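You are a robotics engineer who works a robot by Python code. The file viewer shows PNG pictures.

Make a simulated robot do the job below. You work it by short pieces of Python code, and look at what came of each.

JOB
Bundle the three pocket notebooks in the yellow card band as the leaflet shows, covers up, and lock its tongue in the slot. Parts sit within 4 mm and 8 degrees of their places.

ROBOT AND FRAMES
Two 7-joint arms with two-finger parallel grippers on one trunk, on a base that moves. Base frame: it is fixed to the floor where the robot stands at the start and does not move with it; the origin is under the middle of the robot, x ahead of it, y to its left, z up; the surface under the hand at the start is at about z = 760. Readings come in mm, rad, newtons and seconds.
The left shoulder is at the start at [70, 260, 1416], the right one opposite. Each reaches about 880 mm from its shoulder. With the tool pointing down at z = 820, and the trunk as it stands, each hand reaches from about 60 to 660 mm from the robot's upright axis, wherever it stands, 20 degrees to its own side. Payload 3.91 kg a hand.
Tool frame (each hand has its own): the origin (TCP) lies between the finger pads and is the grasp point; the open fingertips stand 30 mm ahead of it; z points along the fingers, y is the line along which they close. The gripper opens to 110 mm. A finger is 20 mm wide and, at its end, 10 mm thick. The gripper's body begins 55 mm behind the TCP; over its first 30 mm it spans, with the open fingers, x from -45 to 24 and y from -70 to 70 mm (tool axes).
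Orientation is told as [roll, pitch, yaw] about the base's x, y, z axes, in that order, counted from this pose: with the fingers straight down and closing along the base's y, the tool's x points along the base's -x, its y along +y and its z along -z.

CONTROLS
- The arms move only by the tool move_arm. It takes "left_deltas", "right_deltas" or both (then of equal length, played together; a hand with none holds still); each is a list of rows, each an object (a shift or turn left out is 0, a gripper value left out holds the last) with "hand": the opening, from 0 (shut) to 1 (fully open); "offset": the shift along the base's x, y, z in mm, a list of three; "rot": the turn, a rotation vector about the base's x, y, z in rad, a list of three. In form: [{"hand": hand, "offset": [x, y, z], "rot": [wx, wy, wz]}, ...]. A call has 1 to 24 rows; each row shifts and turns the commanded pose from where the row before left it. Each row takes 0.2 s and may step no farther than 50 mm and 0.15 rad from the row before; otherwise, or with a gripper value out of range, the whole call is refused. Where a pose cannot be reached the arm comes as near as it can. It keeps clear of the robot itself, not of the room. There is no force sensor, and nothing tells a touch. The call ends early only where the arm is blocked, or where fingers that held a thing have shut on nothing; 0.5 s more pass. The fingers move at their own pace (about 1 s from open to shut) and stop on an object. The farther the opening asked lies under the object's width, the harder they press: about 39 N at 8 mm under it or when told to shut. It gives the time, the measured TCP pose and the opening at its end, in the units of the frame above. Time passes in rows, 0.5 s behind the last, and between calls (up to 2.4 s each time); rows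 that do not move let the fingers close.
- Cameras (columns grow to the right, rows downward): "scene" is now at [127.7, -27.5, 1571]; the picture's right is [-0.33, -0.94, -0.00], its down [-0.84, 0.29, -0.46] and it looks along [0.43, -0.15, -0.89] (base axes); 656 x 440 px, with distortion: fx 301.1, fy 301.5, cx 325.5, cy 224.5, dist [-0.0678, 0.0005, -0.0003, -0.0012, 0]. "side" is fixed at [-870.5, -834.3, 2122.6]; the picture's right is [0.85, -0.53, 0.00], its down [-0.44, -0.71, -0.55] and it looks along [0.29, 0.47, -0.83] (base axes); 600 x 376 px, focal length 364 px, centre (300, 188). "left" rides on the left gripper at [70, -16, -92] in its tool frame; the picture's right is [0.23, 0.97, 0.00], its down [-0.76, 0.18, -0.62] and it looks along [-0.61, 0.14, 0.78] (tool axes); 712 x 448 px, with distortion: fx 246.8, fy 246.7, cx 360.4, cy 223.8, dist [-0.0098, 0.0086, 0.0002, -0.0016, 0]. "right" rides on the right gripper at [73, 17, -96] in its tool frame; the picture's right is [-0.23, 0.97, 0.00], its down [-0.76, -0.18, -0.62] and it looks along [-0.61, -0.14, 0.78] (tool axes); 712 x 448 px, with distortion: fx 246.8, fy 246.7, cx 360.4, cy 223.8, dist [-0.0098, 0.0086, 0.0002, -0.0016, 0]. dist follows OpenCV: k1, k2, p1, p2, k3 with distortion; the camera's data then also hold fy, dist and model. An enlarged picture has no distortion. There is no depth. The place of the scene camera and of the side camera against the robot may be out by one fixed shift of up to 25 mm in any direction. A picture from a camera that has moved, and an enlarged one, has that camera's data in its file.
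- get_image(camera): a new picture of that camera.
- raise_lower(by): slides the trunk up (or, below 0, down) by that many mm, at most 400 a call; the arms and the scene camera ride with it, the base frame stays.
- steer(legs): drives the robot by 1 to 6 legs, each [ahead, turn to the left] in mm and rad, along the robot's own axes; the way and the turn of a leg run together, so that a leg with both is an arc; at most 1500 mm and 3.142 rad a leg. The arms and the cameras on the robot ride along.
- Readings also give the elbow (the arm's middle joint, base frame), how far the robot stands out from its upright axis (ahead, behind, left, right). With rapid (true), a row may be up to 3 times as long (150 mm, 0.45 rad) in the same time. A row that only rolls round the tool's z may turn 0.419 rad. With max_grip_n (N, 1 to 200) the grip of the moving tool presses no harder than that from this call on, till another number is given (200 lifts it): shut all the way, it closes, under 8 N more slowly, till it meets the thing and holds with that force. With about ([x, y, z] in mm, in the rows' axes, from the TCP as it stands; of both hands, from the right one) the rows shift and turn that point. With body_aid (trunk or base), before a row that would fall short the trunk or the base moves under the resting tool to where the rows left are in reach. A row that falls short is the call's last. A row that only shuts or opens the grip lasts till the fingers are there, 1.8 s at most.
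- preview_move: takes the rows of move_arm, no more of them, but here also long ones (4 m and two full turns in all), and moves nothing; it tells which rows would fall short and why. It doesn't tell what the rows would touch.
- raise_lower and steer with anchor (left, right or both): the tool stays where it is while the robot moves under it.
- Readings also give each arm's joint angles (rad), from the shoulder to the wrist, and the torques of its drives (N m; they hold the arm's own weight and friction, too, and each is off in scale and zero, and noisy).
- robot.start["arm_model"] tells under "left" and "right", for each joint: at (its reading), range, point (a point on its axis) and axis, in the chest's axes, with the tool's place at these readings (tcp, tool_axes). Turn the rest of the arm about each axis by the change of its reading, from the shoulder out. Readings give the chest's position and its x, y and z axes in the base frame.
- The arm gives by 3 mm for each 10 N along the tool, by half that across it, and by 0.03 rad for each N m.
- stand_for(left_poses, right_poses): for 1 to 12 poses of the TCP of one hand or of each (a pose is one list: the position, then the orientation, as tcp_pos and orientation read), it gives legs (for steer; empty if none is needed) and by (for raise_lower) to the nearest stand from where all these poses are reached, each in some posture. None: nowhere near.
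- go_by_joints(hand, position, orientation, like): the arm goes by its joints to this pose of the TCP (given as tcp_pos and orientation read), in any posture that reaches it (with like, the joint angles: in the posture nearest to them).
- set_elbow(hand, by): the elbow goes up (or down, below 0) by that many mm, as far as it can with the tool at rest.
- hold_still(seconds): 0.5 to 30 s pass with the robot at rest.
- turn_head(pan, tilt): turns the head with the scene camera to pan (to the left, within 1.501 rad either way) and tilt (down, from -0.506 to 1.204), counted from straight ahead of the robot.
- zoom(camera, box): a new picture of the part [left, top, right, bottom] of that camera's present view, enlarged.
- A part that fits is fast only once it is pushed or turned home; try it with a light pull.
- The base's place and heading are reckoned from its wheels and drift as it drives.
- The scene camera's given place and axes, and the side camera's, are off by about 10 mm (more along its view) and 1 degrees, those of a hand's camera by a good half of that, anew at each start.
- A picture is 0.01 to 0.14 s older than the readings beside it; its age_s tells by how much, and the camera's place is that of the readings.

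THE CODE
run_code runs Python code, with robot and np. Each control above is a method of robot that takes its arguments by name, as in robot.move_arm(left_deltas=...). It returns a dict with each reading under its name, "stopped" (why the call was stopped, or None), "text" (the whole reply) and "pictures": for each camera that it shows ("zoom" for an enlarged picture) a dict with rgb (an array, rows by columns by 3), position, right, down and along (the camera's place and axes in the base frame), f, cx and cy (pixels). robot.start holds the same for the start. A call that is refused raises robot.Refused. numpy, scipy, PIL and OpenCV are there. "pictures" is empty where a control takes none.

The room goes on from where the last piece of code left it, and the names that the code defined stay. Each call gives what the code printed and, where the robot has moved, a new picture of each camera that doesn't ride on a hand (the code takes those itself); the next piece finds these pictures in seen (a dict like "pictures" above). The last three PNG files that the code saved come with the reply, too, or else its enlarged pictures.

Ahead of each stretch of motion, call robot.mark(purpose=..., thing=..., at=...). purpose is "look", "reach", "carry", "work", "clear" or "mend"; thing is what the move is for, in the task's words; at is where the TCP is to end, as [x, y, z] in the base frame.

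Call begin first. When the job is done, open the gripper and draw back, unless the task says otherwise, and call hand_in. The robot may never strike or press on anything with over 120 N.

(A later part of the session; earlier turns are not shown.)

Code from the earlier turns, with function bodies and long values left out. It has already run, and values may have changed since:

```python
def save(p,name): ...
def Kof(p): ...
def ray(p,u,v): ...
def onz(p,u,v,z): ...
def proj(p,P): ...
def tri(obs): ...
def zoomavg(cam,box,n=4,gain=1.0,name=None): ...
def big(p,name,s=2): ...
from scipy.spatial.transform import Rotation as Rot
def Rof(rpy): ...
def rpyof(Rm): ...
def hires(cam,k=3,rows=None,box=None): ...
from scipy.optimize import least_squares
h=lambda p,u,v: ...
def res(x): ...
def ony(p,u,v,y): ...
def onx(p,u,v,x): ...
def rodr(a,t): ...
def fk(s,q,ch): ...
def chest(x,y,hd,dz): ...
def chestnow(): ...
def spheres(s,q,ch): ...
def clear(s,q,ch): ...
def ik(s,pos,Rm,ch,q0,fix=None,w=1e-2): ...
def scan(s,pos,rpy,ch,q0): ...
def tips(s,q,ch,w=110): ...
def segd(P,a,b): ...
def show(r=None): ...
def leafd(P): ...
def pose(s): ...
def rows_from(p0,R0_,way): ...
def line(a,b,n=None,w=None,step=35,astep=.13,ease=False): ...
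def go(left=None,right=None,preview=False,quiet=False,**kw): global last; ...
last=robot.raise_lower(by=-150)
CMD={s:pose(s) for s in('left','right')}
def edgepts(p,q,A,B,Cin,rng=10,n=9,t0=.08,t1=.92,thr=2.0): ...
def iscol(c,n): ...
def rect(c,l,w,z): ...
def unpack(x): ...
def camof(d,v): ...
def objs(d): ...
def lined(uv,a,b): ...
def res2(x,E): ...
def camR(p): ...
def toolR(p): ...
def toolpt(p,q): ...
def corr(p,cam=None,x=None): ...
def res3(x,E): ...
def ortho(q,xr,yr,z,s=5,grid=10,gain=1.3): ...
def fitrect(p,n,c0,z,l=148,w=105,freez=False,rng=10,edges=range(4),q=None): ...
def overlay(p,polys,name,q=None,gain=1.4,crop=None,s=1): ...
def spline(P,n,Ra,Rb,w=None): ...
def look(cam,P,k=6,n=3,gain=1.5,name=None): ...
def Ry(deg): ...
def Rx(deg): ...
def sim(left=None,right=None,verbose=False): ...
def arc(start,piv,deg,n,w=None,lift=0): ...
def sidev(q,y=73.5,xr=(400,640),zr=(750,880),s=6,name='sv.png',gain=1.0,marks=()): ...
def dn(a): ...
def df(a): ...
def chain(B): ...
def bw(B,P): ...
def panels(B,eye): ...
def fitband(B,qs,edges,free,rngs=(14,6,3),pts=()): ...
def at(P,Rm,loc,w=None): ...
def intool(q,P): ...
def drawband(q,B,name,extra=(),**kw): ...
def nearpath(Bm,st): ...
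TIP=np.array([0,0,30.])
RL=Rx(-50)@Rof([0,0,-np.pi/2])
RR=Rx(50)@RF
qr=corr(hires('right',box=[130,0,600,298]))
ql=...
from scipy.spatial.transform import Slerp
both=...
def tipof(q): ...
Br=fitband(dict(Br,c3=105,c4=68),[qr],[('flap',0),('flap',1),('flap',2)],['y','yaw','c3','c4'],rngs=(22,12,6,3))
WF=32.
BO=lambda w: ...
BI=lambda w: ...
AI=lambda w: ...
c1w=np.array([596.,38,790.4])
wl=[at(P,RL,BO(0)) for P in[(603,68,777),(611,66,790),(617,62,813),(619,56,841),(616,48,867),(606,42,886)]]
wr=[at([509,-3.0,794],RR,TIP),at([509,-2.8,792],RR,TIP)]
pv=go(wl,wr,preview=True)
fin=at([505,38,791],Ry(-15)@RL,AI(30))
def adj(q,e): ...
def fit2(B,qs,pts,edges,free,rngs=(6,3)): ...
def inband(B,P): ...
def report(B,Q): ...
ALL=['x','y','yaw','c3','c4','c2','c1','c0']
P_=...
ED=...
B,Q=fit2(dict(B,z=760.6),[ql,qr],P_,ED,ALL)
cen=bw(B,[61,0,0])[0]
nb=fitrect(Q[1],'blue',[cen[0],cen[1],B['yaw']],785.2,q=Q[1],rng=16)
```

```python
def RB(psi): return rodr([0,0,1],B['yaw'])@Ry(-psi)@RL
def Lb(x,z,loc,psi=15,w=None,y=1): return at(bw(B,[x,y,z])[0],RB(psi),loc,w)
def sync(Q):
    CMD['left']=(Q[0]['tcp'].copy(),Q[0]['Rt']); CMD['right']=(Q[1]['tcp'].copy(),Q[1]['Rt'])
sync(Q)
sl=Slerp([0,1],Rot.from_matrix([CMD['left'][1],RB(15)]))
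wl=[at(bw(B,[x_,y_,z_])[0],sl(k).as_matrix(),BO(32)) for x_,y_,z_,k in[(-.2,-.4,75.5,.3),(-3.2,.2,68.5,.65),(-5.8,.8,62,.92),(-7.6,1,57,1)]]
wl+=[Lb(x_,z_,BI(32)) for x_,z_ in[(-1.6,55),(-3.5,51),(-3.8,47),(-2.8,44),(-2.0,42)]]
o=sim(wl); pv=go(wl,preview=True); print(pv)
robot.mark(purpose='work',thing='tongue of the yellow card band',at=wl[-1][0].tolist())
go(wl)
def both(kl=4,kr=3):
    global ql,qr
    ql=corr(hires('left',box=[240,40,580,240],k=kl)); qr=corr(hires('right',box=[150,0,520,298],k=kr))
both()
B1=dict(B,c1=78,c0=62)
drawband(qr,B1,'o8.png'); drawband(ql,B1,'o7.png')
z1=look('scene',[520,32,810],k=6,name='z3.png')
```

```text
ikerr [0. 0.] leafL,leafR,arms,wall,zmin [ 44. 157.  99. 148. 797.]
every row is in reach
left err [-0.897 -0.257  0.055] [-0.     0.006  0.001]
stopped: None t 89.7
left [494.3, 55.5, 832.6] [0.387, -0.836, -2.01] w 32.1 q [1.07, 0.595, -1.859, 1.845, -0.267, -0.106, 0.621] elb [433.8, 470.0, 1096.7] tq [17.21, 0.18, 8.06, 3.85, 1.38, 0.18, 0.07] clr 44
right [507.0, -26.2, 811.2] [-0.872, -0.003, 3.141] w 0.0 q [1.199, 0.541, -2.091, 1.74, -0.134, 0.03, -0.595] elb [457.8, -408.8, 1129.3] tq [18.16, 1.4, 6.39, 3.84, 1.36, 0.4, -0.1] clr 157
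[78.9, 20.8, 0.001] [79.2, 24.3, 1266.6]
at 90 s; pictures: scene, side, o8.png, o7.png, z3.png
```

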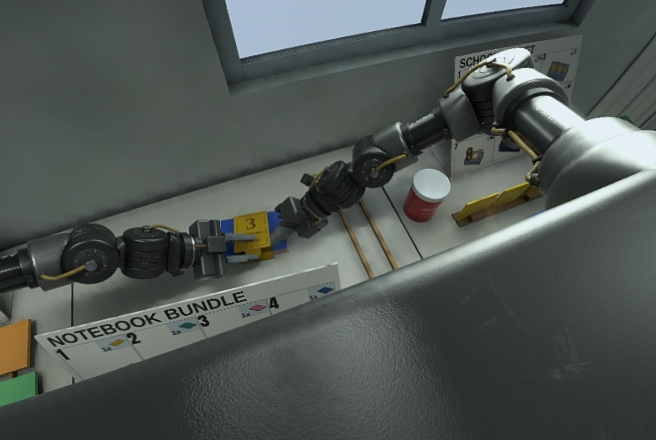

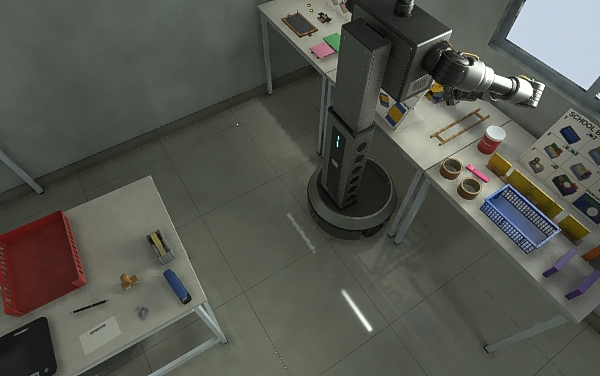

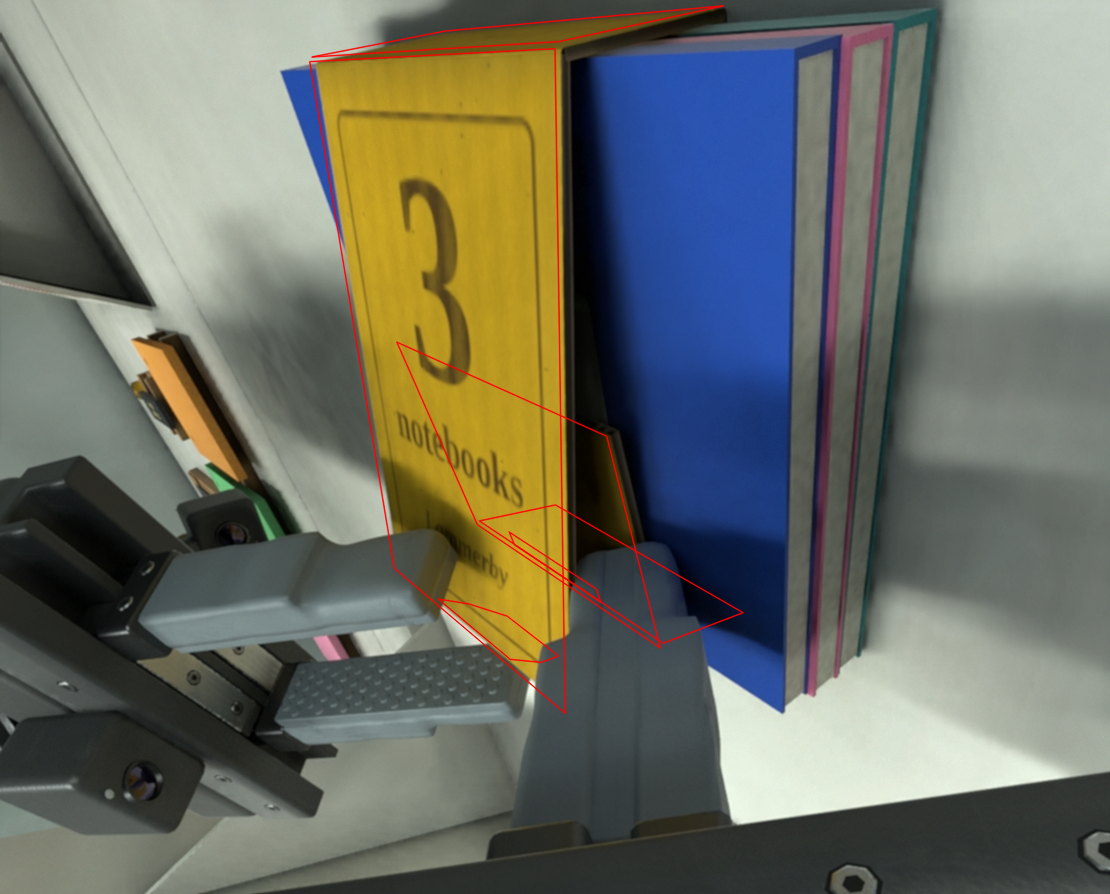

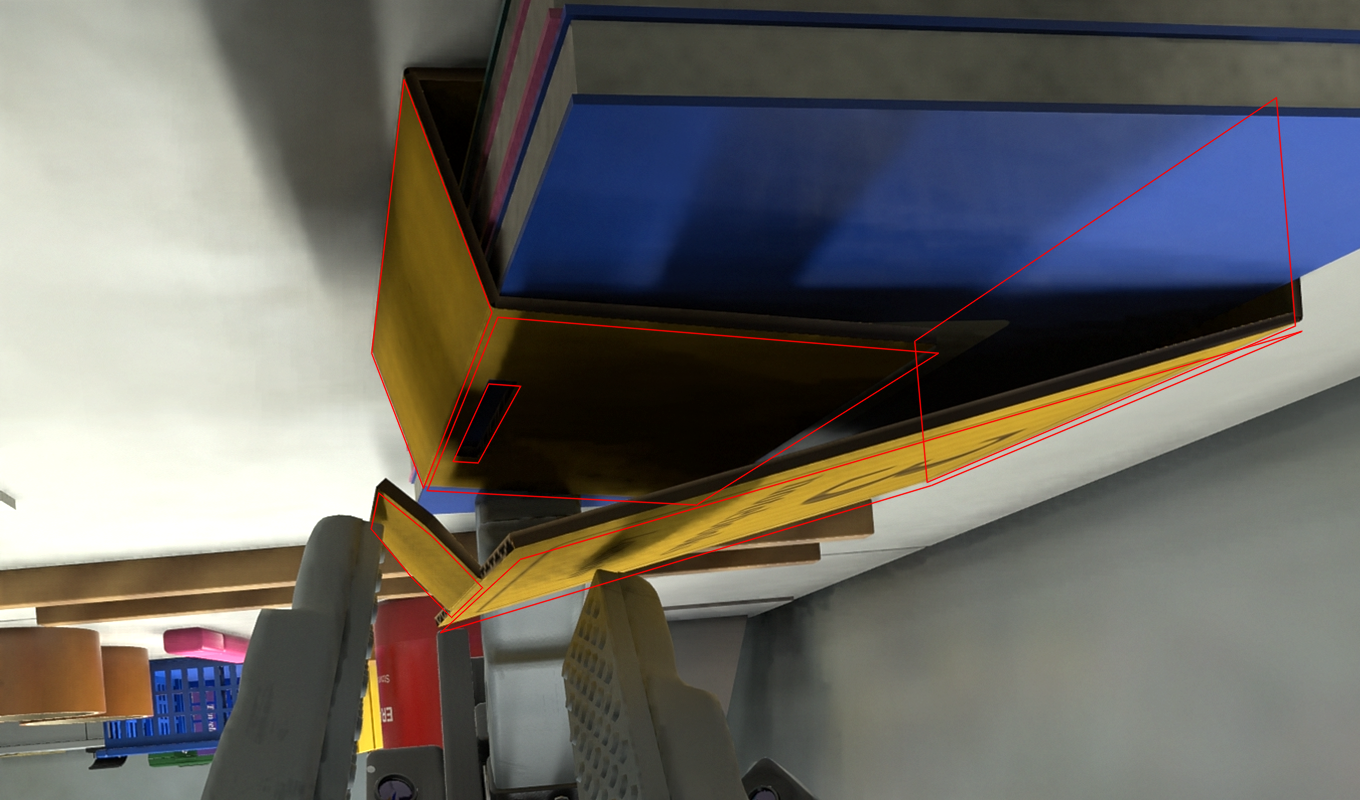

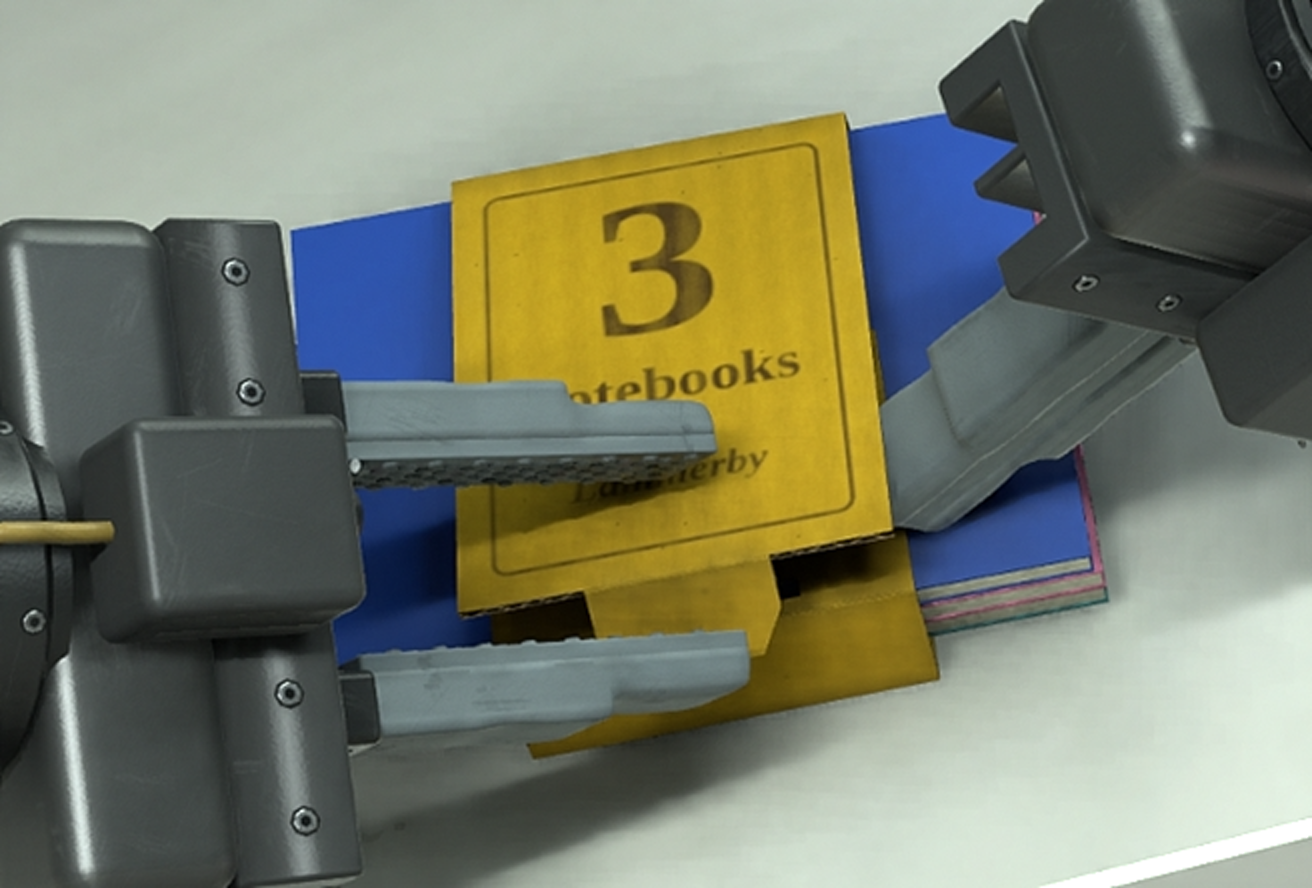

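```python
ED=[(1,'top',0),(1,'top',2),(1,'flap',2),(1,'fwall',0),(1,'fwall',2),(1,'fwall',3),(0,'top',0),(0,'top',2),(0,'nwall',0),(0,'nwall',2),(0,'nwall',3),(0,'tongue',0),(0,'tongue',1),(0,'tongue',4)]
P_=[(0,'nwall',0,(405,77)),(0,'nwall',1,(493,311)),(0,'nwall',3,(372,352)),(0,'tongue',2,(378,489)),(0,'tongue',0,(481,580)),(0,'top',1,(516,548)),(0,'top',0,(1298,321)),(0,'top',2,(437,625)),(1,'top',0,(315,64)),(1,'top',3,(561,51)),(1,'fwall',3,(722,8)),(1,'flap',2,(612,432))]
B,Q=fit2(B1,[ql,qr],P_,ED,ALL); report(B,Q)
def bandside(q,B,y=17,name='sv.png',xr=(-25,75),zr=(-5,70),s=13,gain=1.6):
    Rz=rodr([0,0,1],B['yaw']); r=dict(q); r['position']=inband(B,q['position'])[0]
    for k in('right','down','along'): r[k]=q[k]@Rz
    C=chain(B); sidev(r,y=y,xr=xr,zr=zr,s=s,name=name,gain=gain,marks=[np.array([C[k] for k in('s0','c4','c3','c2','c1','c0','t')]),np.array([C['s1'],C['e']])])
bandside(Q[0],B,y=1)
```

```text
{'x': 486.157, 'y': 39.279, 'yaw': -0.146, 'c3': 106.599, 'c4': 68.192, 'c2': 90.107, 'c1': 77.372, 'c0': 61.632, 'z': 760.6}
cam adj [-0.2  0.1  0.6  1.4 -4.   0.4  0.2 -0.1  0.9 -1.4 -0.8 -0.5] [(1, 'top', 0, 14), (1, 'top', 2, 13), (1, 'flap', 2, 7), (1, 'fwall', 0, 15), (1, 'fwall', 2, 14), (1, 'fwall', 3, 14), (0, 'top', 0, 15), (0, 'top', 2, 14), (0, 'nwall', 0, 15), (0, 'nwall', 2, 15), (0, 'nwall', 3, 15), (0, 'tongue', 0, 15), (0, 'tongue', 1, 14), (0, 'tongue', 4, 15)]
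pt res [-2 -3 -2 -5 -1 -1 -4 -4 -3 -1 -1  0  0  2  1  2 -1  2 -1  3  3 -1 -2  2]
{'e': [62.4, 31.2], 'c4': [7.8, 26.3], 'c3': [0.0, 0.0], 'c2': [114.0, 0.0], 'c1': [113.9, 29.7], 'c0': [7.4, 53.4], 't': [-5.3, 38.6], 's0': [10.2, 26.5], 's1': [14.6, 26.9]}
L: BO [-11.6   1.   41.1] BI [-3.2  0.6 42.7] AI [27.8  0.6 50.9] R tip [ 27.1 -39.1  32.2]
at 90 s; pictures: sv.png
```

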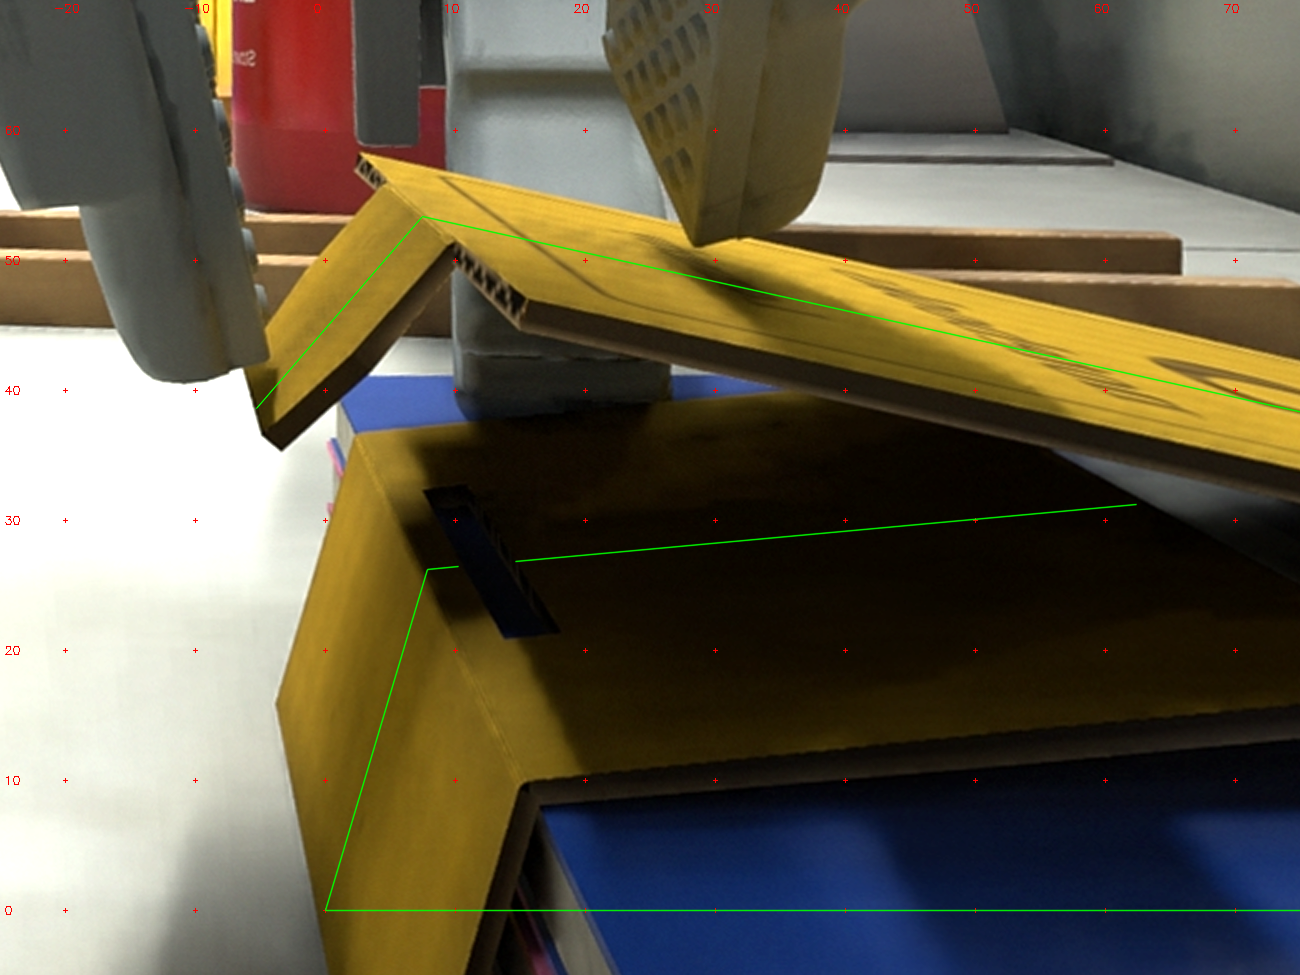

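```python
sync(Q)
wl=[Lb(28.5,48.6,AI(32)),Lb(28.5,48.5,AI(32),w=28.9),Lb(28.5,48.5,AI(28.9),w=25.8),Lb(28.5,48.5,AI(25.8),w=22.7),Lb(28.5,48.5,AI(22.7),w=19.6),Lb(28.5,48.5,AI(19.6))]
go(wl)
both()
def track(B0,rngs=(16,9,5,3),ed=None,pts=()):
    global B,Q
    B,Q=fit2(B0,[ql,qr],list(pts),ed or ED,ALL,rngs=rngs); report(B,Q); bandside(Q[0],B,y=1)
track(dict(B,c0=116,c1=78))
drawband(Q[0],B,'o7.png')
```

```text
left err [-0.535 -0.968  0.932] [-0.006  0.002 -0.004]
stopped: None t 91.3
left [500.2, 54.1, 833.3] [0.396, -0.839, -2.021] w 20.1 q [1.07, 0.59, -1.854, 1.822, -0.267, -0.086, 0.614] elb [436.6, 469.5, 1097.3] tq [17.45, 1.36, 7.69, 3.3, 0.98, -0.13, 0.15] clr 47
right [507.0, -26.2, 811.2] [-0.872, -0.001, 3.141] w 0.0 q [1.199, 0.541, -2.091, 1.74, -0.133, 0.028, -0.593] elb [459.6, -408.9, 1128.5] tq [18.1, 0.88, 6.31, 3.97, 1.29, 0.55, -0.05] clr 157
[79.0, 20.8, 0.001] [79.0, 24.3, 1266.6]
{'x': 485.789, 'y': 38.968, 'yaw': -0.144, 'c3': 106.109, 'c4': 68.28, 'c2': 84.694, 'c1': 83.19, 'c0': 94.394, 'z': 760.6}
cam adj [ -1.3   2.2  -0.1 -18.7 -10.7   9.3   1.5  -2.1   1.4  27.6  -6.3 -11.8] [(1, 'top', 0, 14), (1, 'top', 2, 12), (1, 'flap', 2, 6), (1, 'fwall', 0, 15), (1, 'fwall', 2, 11), (1, 'fwall', 3, 13), (0, 'top', 0, 15), (0, 'top', 2, 15), (0, 'nwall', 0, 15), (0, 'nwall', 2, 15), (0, 'nwall', 3, 15), (0, 'tongue', 0, 15), (0, 'tongue', 1, 15), (0, 'tongue', 4, 9)]
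{'e': [62.1, 31.7], 'c4': [7.6, 26.3], 'c3': [0.0, 0.0], 'c2': [114.0, 0.0], 'c1': [116.7, 29.6], 'c0': [10.1, 52.5], 't': [7.5, 33.1], 's0': [10.0, 26.6], 's1': [14.4, 27.0]}
L: BO [-0.2  2.  42.8] BI [ 8.1  1.7 44.6] AI [27.5  1.8 50. ] R tip [ 29.1 -40.1  33.3]
at 91 s; pictures: scene, side, sv.png, o7.png
```

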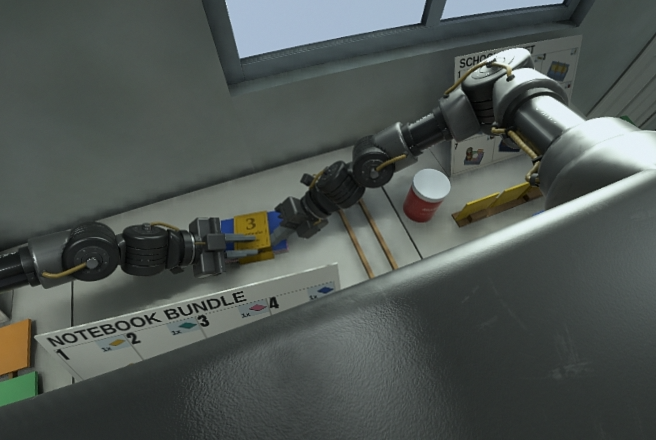

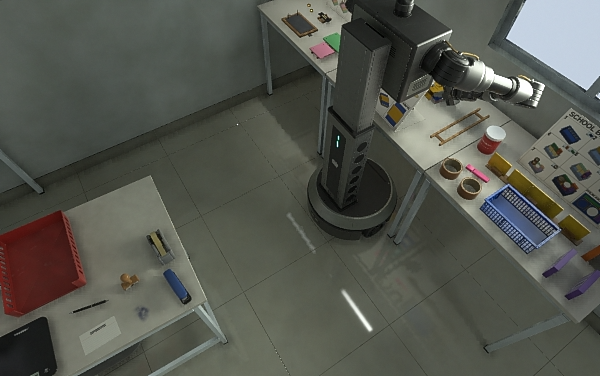

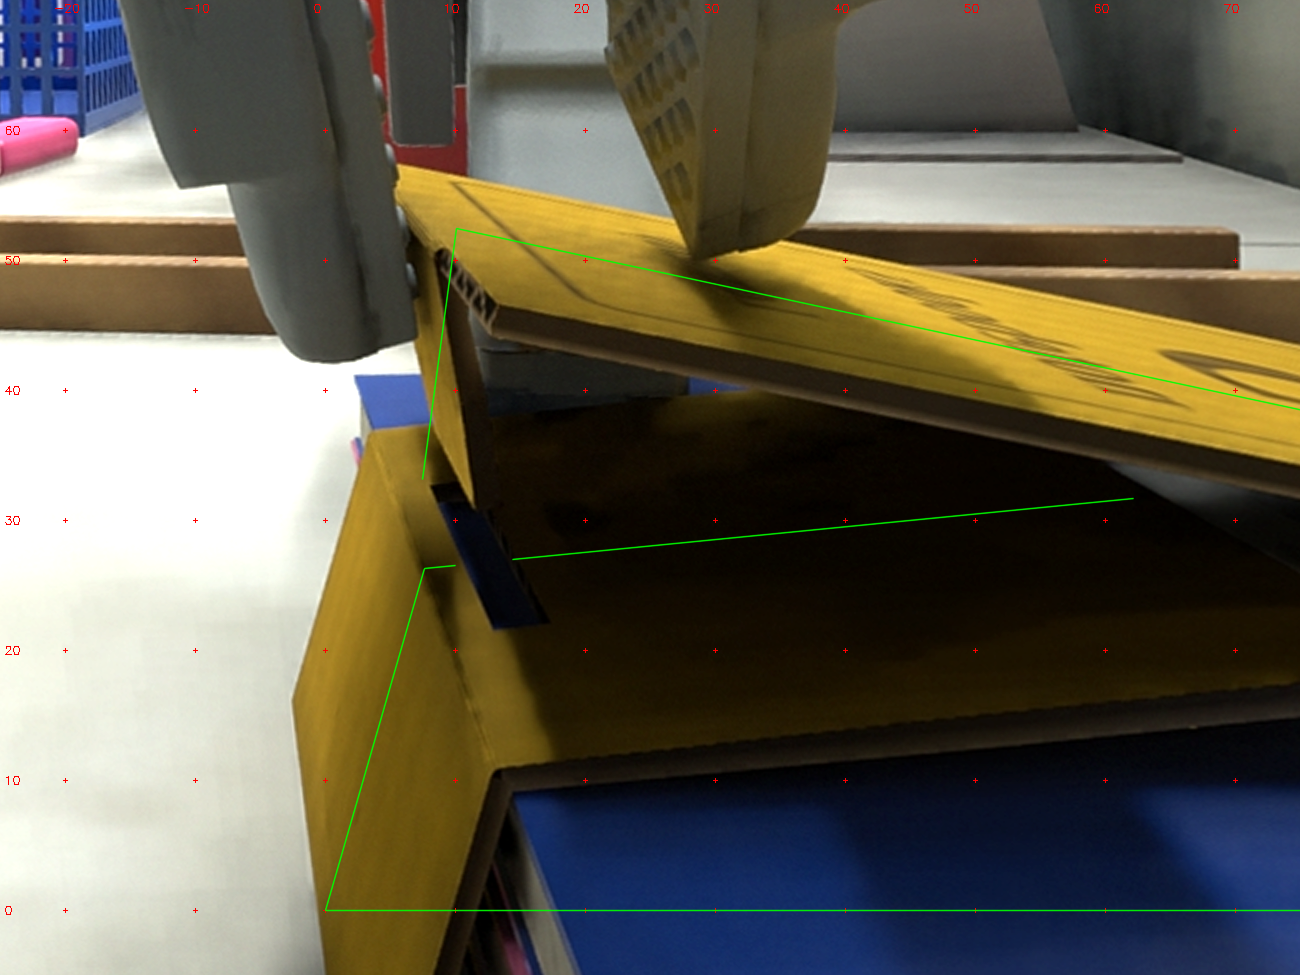

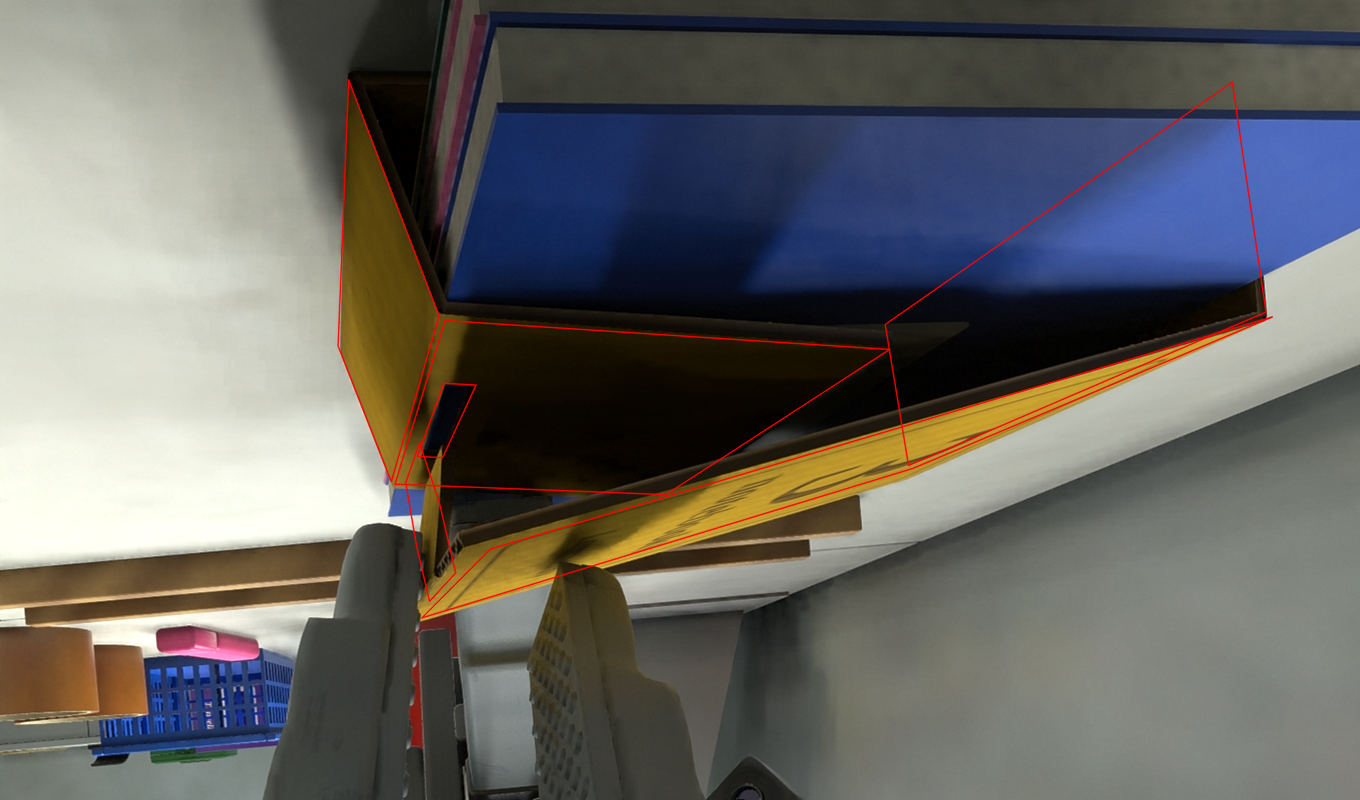

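```python
PR_=[(1,'top',0,(315,64)),(1,'top',3,(561,51)),(1,'fwall',3,(722,8)),(1,'flap',2,(612,432))]
P_=[(0,'nwall',0,(348,79)),(0,'nwall',1,(441,314)),(0,'nwall',3,(338,346)),(0,'tongue',2,(441,446)),(0,'tongue',0,(435,570)),(0,'top',1,(463,541)),(0,'top',0,(1262,316))]
track(dict(B,x=486.15,y=39.25,yaw=-.146,c2=90,c1=77.5,c0=108),rngs=(5,3),pts=P_+PR_)
drawband(Q[0],B,'o7.png'); drawband(Q[1],B,'o8.png')
```

```text
{'x': 486.2, 'y': 38.964, 'yaw': -0.148, 'c3': 106.722, 'c4': 68.1, 'c2': 89.488, 'c1': 78.541, 'c0': 111.78, 'z': 760.6}
cam adj [-0.2  0.5 -0.5  0.8 -2.5  0.7  0.2 -0.5  0.7 -0.6 -0.5 -0.9] [(1, 'top', 0, 14), (1, 'top', 2, 13), (1, 'flap', 2, 7), (1, 'fwall', 0, 15), (1, 'fwall', 2, 13), (1, 'fwall', 3, 14), (0, 'top', 0, 15), (0, 'top', 2, 14), (0, 'nwall', 0, 15), (0, 'nwall', 2, 15), (0, 'nwall', 3, 15), (0, 'tongue', 0, 15), (0, 'tongue', 1, 15)]
pt res [-1 -2 -3 -2  1  6  0 -5 -1  3  0  6  0  7 -2 -1 -2  0  3 -1 -2  2]
{'e': [62.5, 31.2], 'c4': [7.9, 26.2], 'c3': [0.0, 0.0], 'c2': [114.0, 0.0], 'c1': [114.3, 29.7], 'c0': [7.5, 52.3], 't': [10.9, 33.1], 's0': [10.3, 26.5], 's1': [14.7, 26.9]}
L: BO [ 0.2  1.  42.3] BI [ 8.6  0.6 43.9] AI [28.   0.6 49.1] R tip [ 27.1 -39.1  32. ]
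at 91 s; pictures: sv.png, o7.png, o8.png
```

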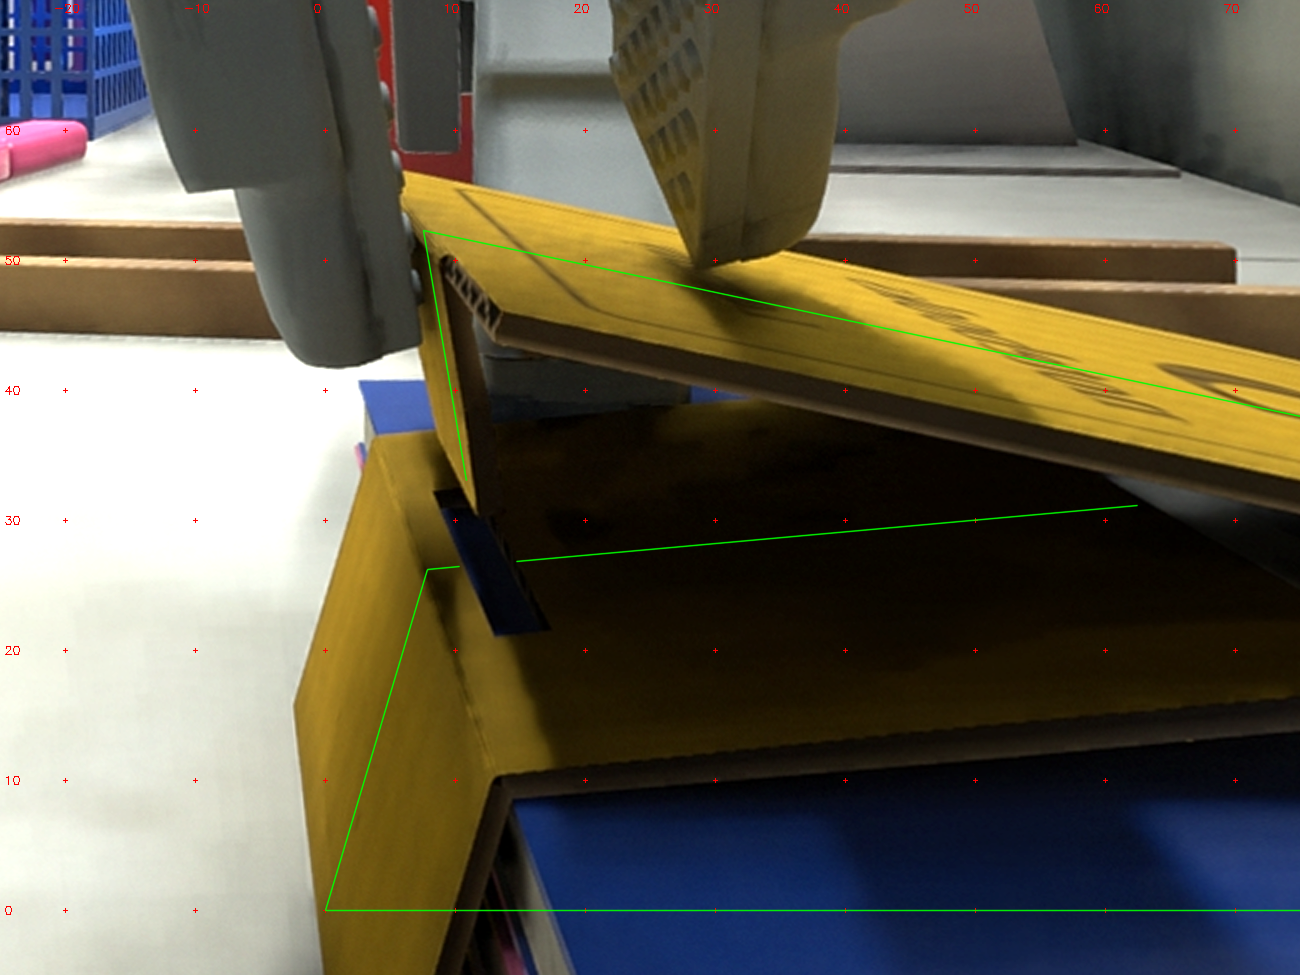

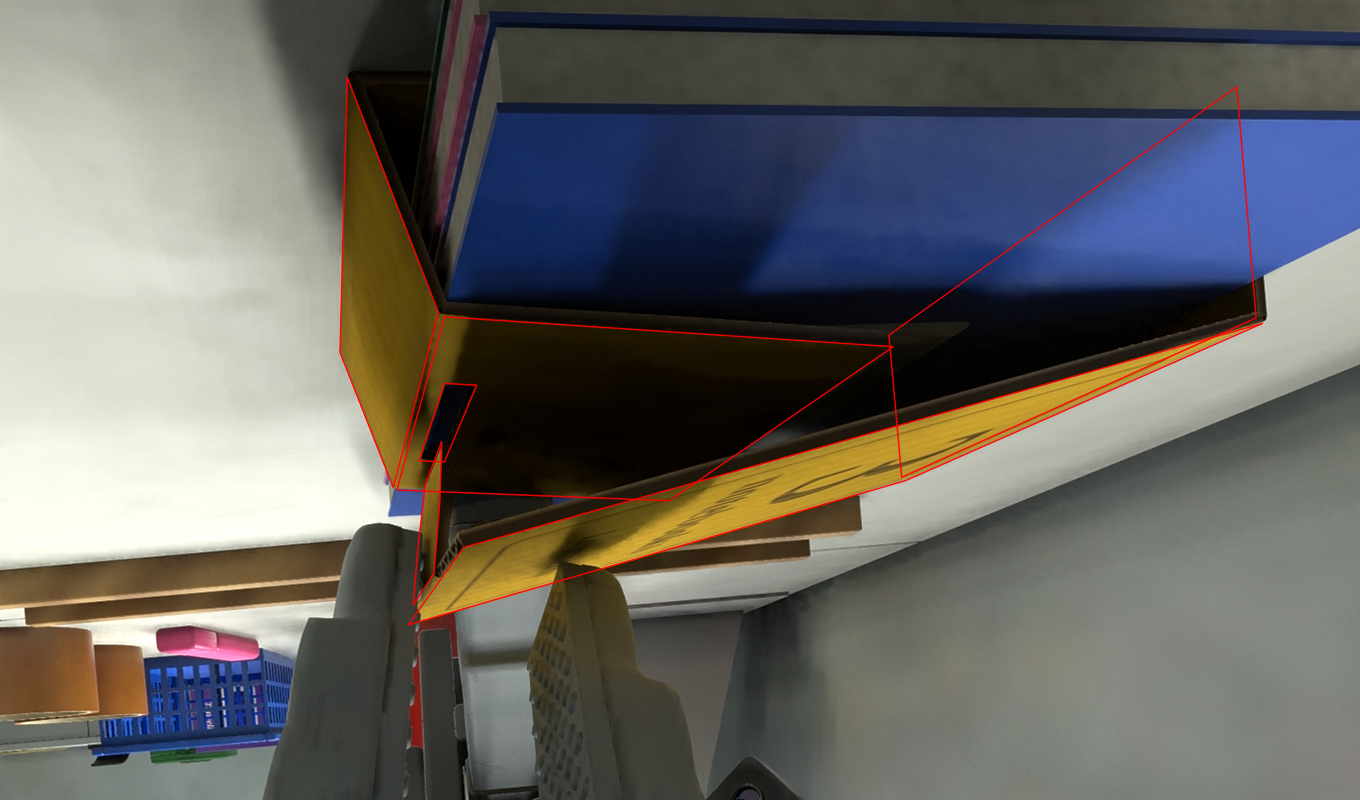

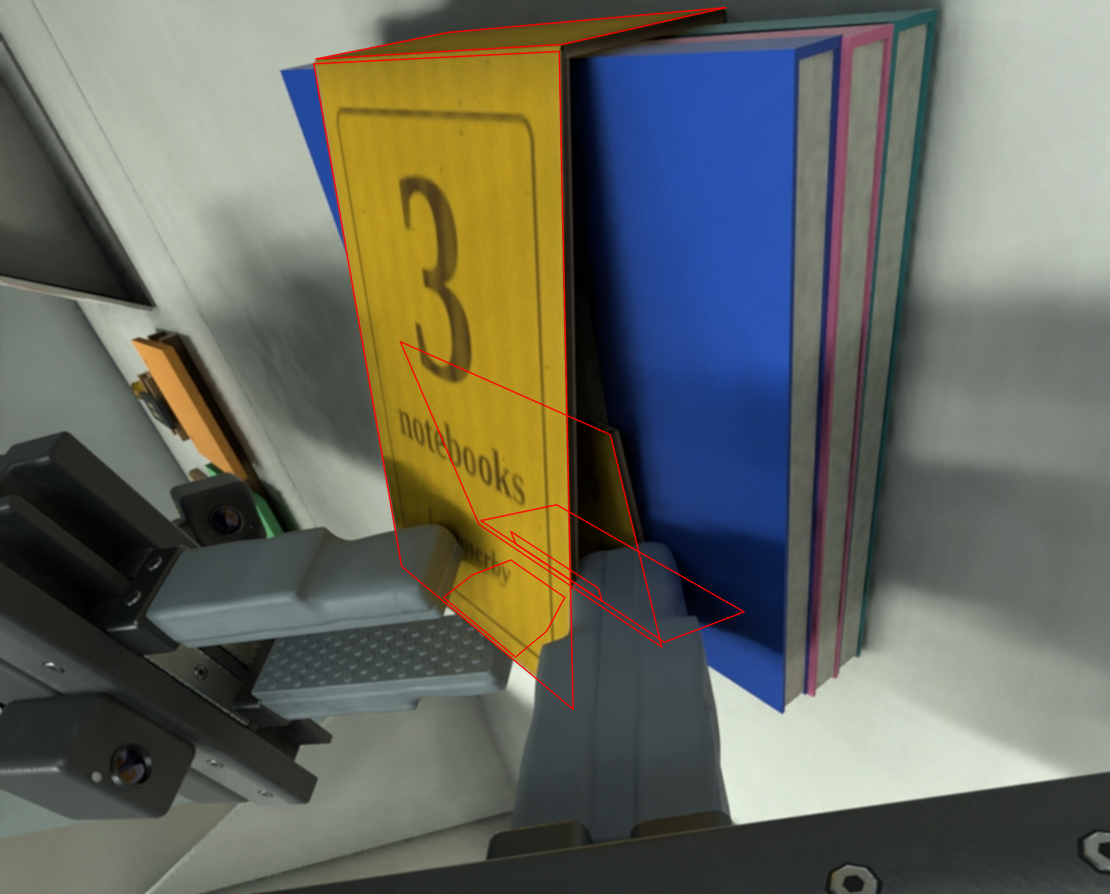

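```python
sync(Q)
def bv(v): return rodr([0,0,1],B['yaw'])@np.array(v,float)
def rel(s,v,w=None): return (CMD[s][0]+bv(v),CMD[s][1],w)
wr=[rel('right',v) for v in[(-2,0,0),(-4,0,-.1),(-5.6,0,-.2),(-6.6,0,-.3)]]
wl=[Lb(28,48.8,AI(20.1),w=23,y=.6),Lb(28,48.3,AI(23),y=.6),Lb(27.9,47.9,AI(23),y=.6),Lb(27.8,47.5,AI(23),y=.6)]
robot.mark(purpose='work',thing='tongue and slot of the yellow card band',at=wl[-1][0].tolist())
go(wl,wr)
both()
B1=dict(B,c3=93,c4=83,c1=79.5,c0=94)
drawband(adj(ql,np.array([-.2,.3,0,.8,-3,.5])),B1,'o7.png',gain=2.2); drawband(qr,B1,'o8.png'); bandside(adj(ql,np.array([-.2,.3,0,.8,-3,.5])),B1,y=1,gain=2.5)
```

```text
left err [ 1.975  1.018 -0.328] [-0.001 -0.001 -0.004]
right err [ 2.246  0.412 -0.387] [-0.001 -0.002 -0.004]
stopped: None t 92.3
left [500.4, 55.7, 830.6] [0.397, -0.833, -2.023] w 23.4 q [1.07, 0.59, -1.855, 1.826, -0.269, -0.094, 0.611] elb [432.6, 470.8, 1099.5] tq [16.08, 0.83, 7.66, 3.56, 1.04, 0.05, 0.1] clr 47
right [502.9, -25.3, 811.2] [-0.871, 0.0, 3.136] w 0.0 q [1.194, 0.545, -2.091, 1.758, -0.133, 0.007, -0.597] elb [457.3, -409.8, 1125.8] tq [16.34, 0.1, 6.13, 6.1, 1.17, 1.09, -0.2] clr 152
[79.0, 20.8, 0.001] [79.4, 24.3, 1266.6]
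at 92 s; pictures: scene, side, o7.png, o8.png, sv.png
```

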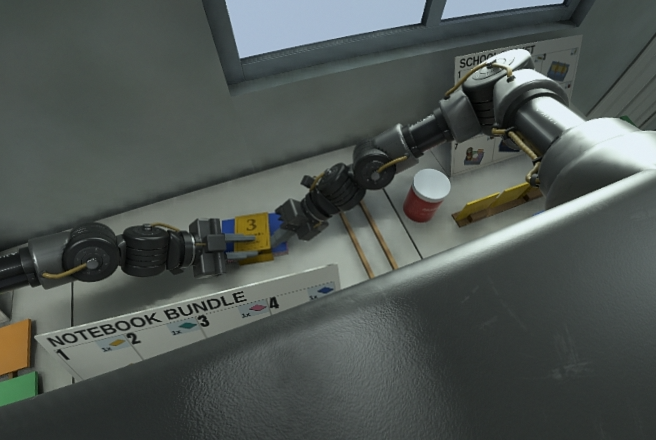

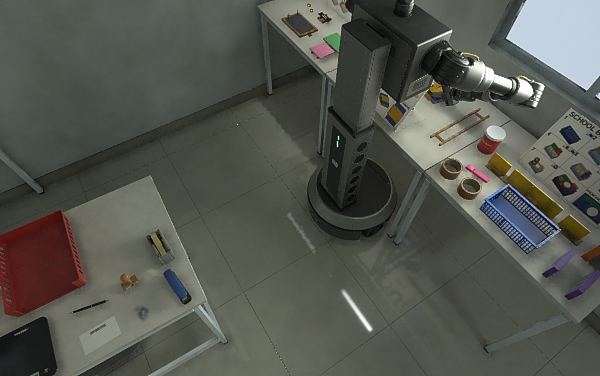

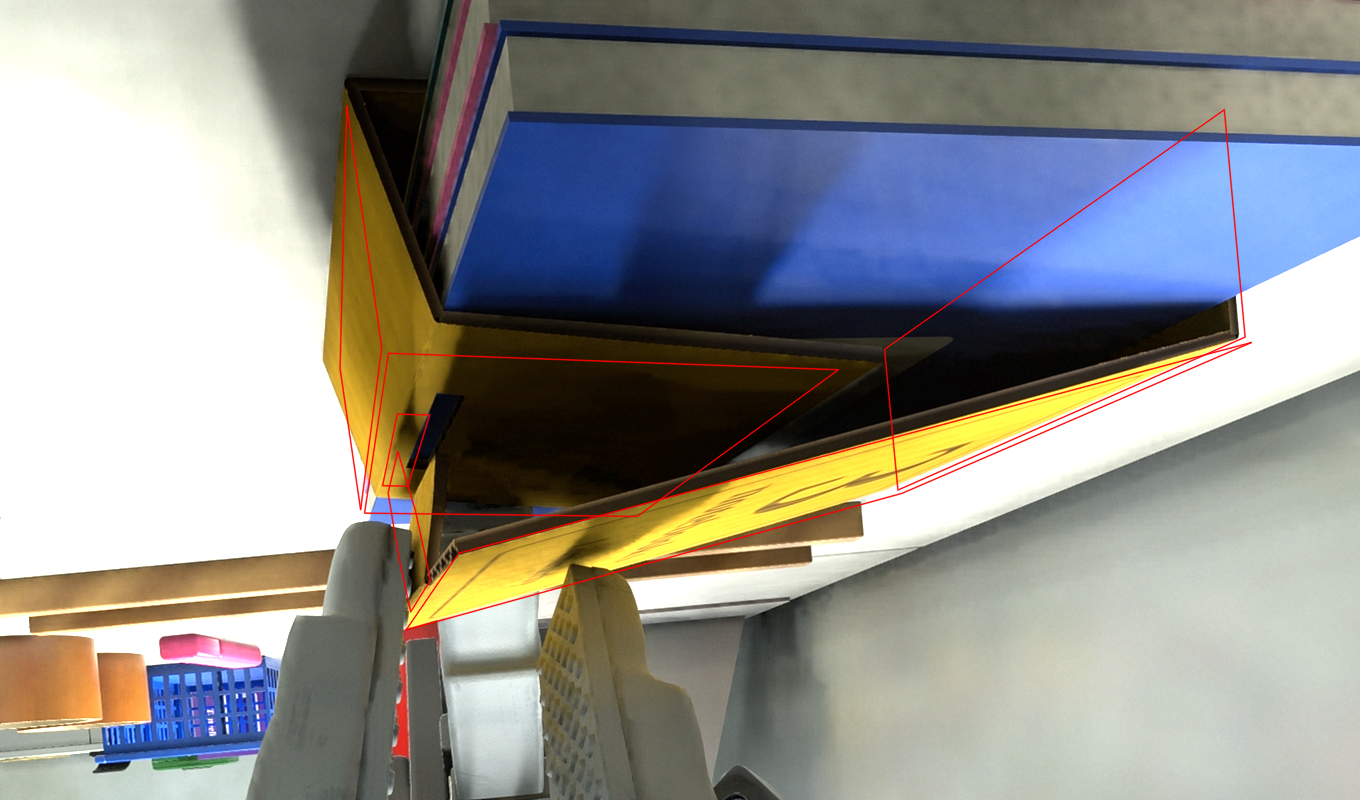

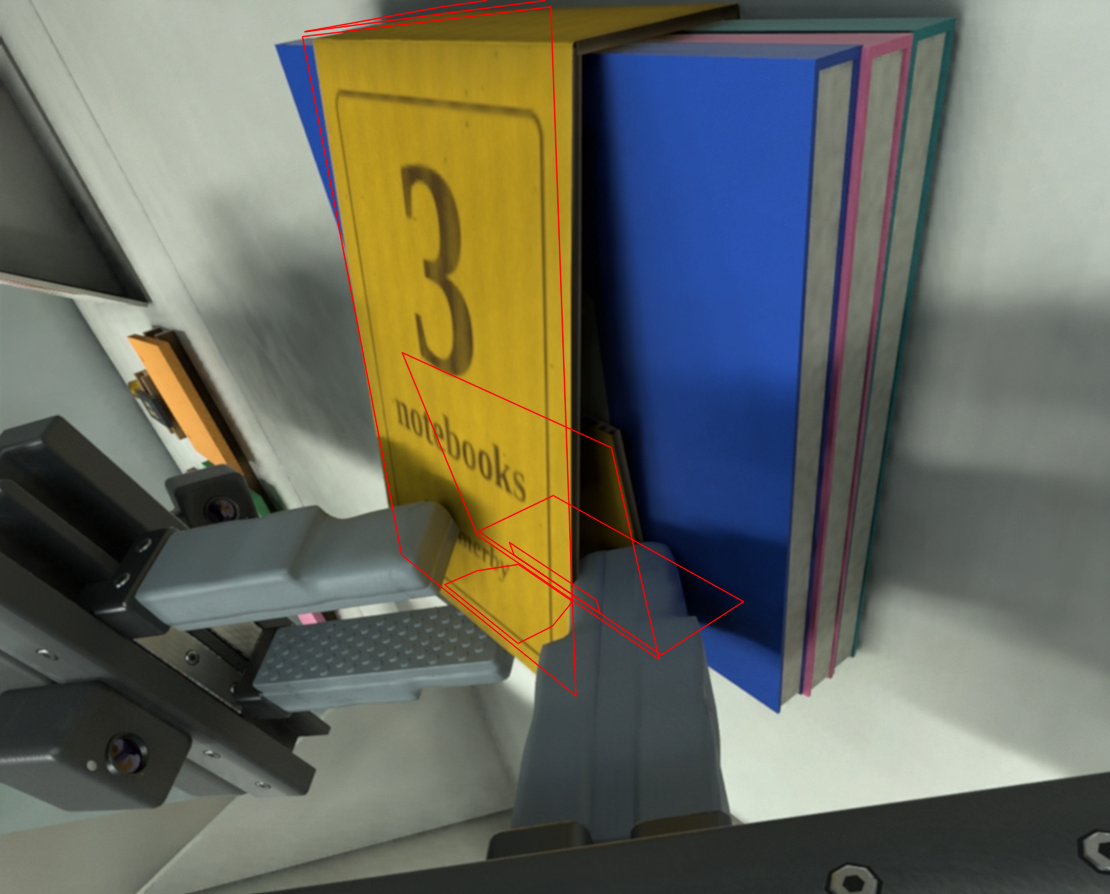

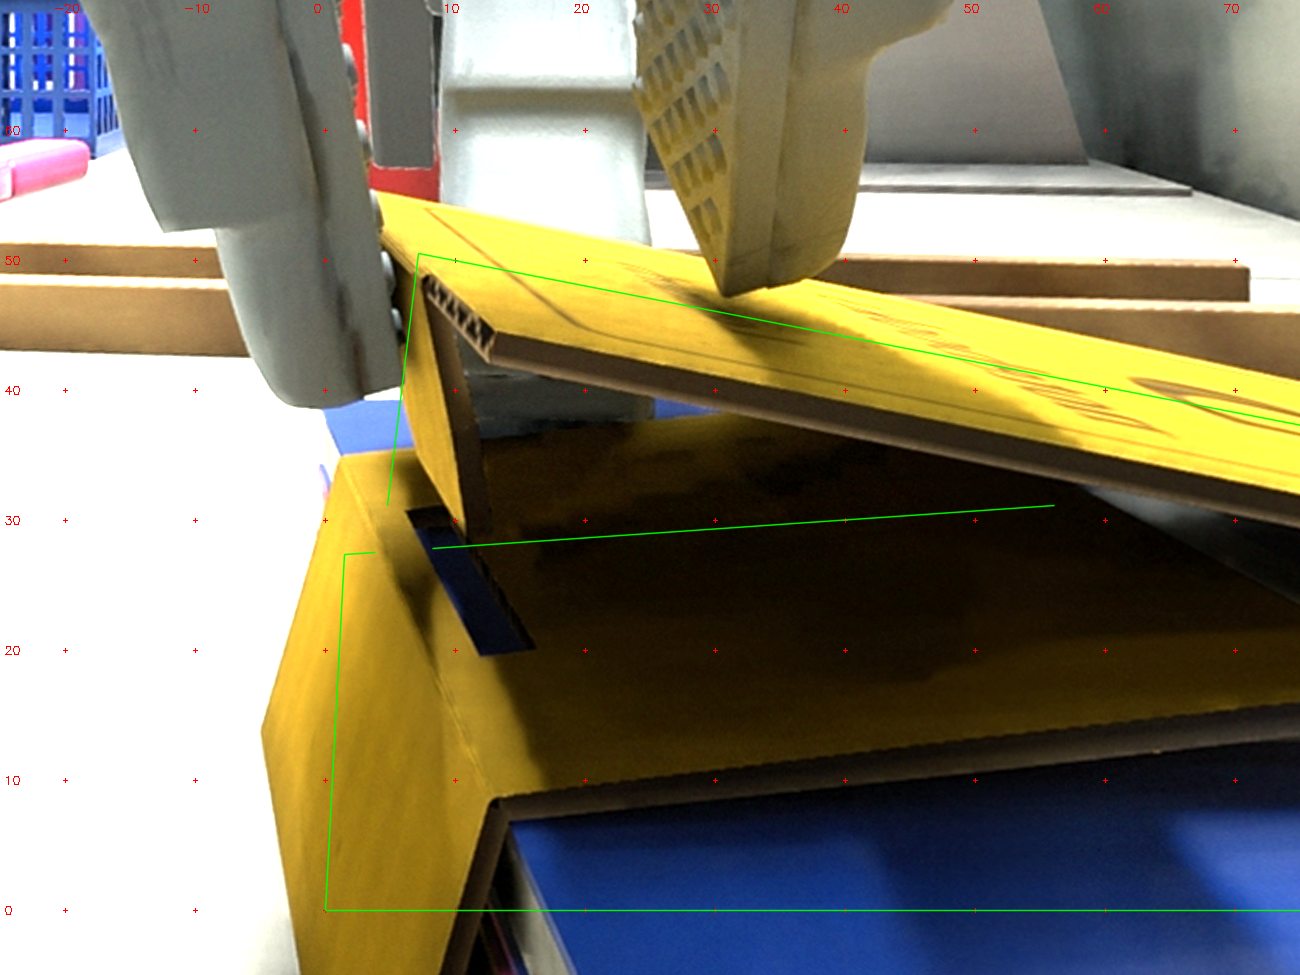

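```python
P_=[(0,'nwall',0,(345,88)),(0,'nwall',1,(436,322)),(0,'nwall',3,(323,356)),(0,'tongue',2,(434,454)),(0,'tongue',0,(426,582)),(0,'top',1,(460,552)),(0,'top',0,(1236,336)),(0,'slot',0,(436,394)),(0,'slot',1,(463,395)),(0,'flap',1,(884,362)),(1,'top',0,(314,40)),(1,'top',3,(573,45)),(1,'fwall',3,(735,4)),(1,'flap',2,(612,433))]
track(dict(B,x=484,yaw=-.19,c1=79.5,c0=108),rngs=(5,3),pts=P_)
cen=bw(B,[61,0,0])[0]; nb=fitrect(Q[1],'blue',[cen[0],cen[1],B['yaw']],785.3,q=Q[1],rng=12); print('blue in band',inband(B,nb[[0,1,3]]),nb[2]-B['yaw'])
drawband(Q[1],B,'o8.png',[rect(nb[:3],148,105,nb[3])])
z1=look('left',bw(B,[12,0,33])[0],k=6,gain=3,n=6,name='z1.png')
```

```text
{'x': 484.631, 'y': 41.632, 'yaw': -0.187, 'c3': 106.433, 'c4': 68.215, 'c2': 89.899, 'c1': 78.337, 'c0': 113.666, 'z': 760.6}
cam adj [-0.3 -0.1  0.8  0.7 -3.  -0.6  0.3  0.1  0.7 -1.8 -0.8  0.4] [(1, 'top', 0, 14), (1, 'top', 2, 13), (1, 'flap', 2, 7), (1, 'fwall', 0, 15), (1, 'fwall', 2, 12), (0, 'top', 0, 15), (0, 'top', 2, 15), (0, 'nwall', 0, 15), (0, 'nwall', 2, 15), (0, 'nwall', 3, 15), (0, 'tongue', 0, 15), (0, 'tongue', 1, 15)]
pt res [-2 -5 -1 -1 -1  4  1 -5 -2 -2 -1  2  0  5 -1 -2  5  0 -1 -1 -2  2 -2  3  4 -2 -1  1]
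{'e': [62.3, 31.4], 'c4': [7.8, 26.3], 'c3': [0.0, 0.0], 'c2': [114.0, 0.0], 'c1': [114.1, 29.7], 'c0': [7.2, 51.9], 't': [11.3, 32.9], 's0': [10.1, 26.5], 's1': [14.5, 26.9]}
L: BO [ 0.5 -0.2 40.3] BI [ 8.9 -0.3 41.9] AI [31.4  0.5 48.1] R tip [ 26.5 -39.7  31.9]
blue [543.892  30.452  -0.185 785.3  ] edges [(0, 8), (1, 21), (2, 3), (3, 7)] med 0.39
blue in band [[60.306  0.003 24.7  ]] 0.0011564427253359655
at 92 s; pictures: sv.png, o8.png, z1.png
```

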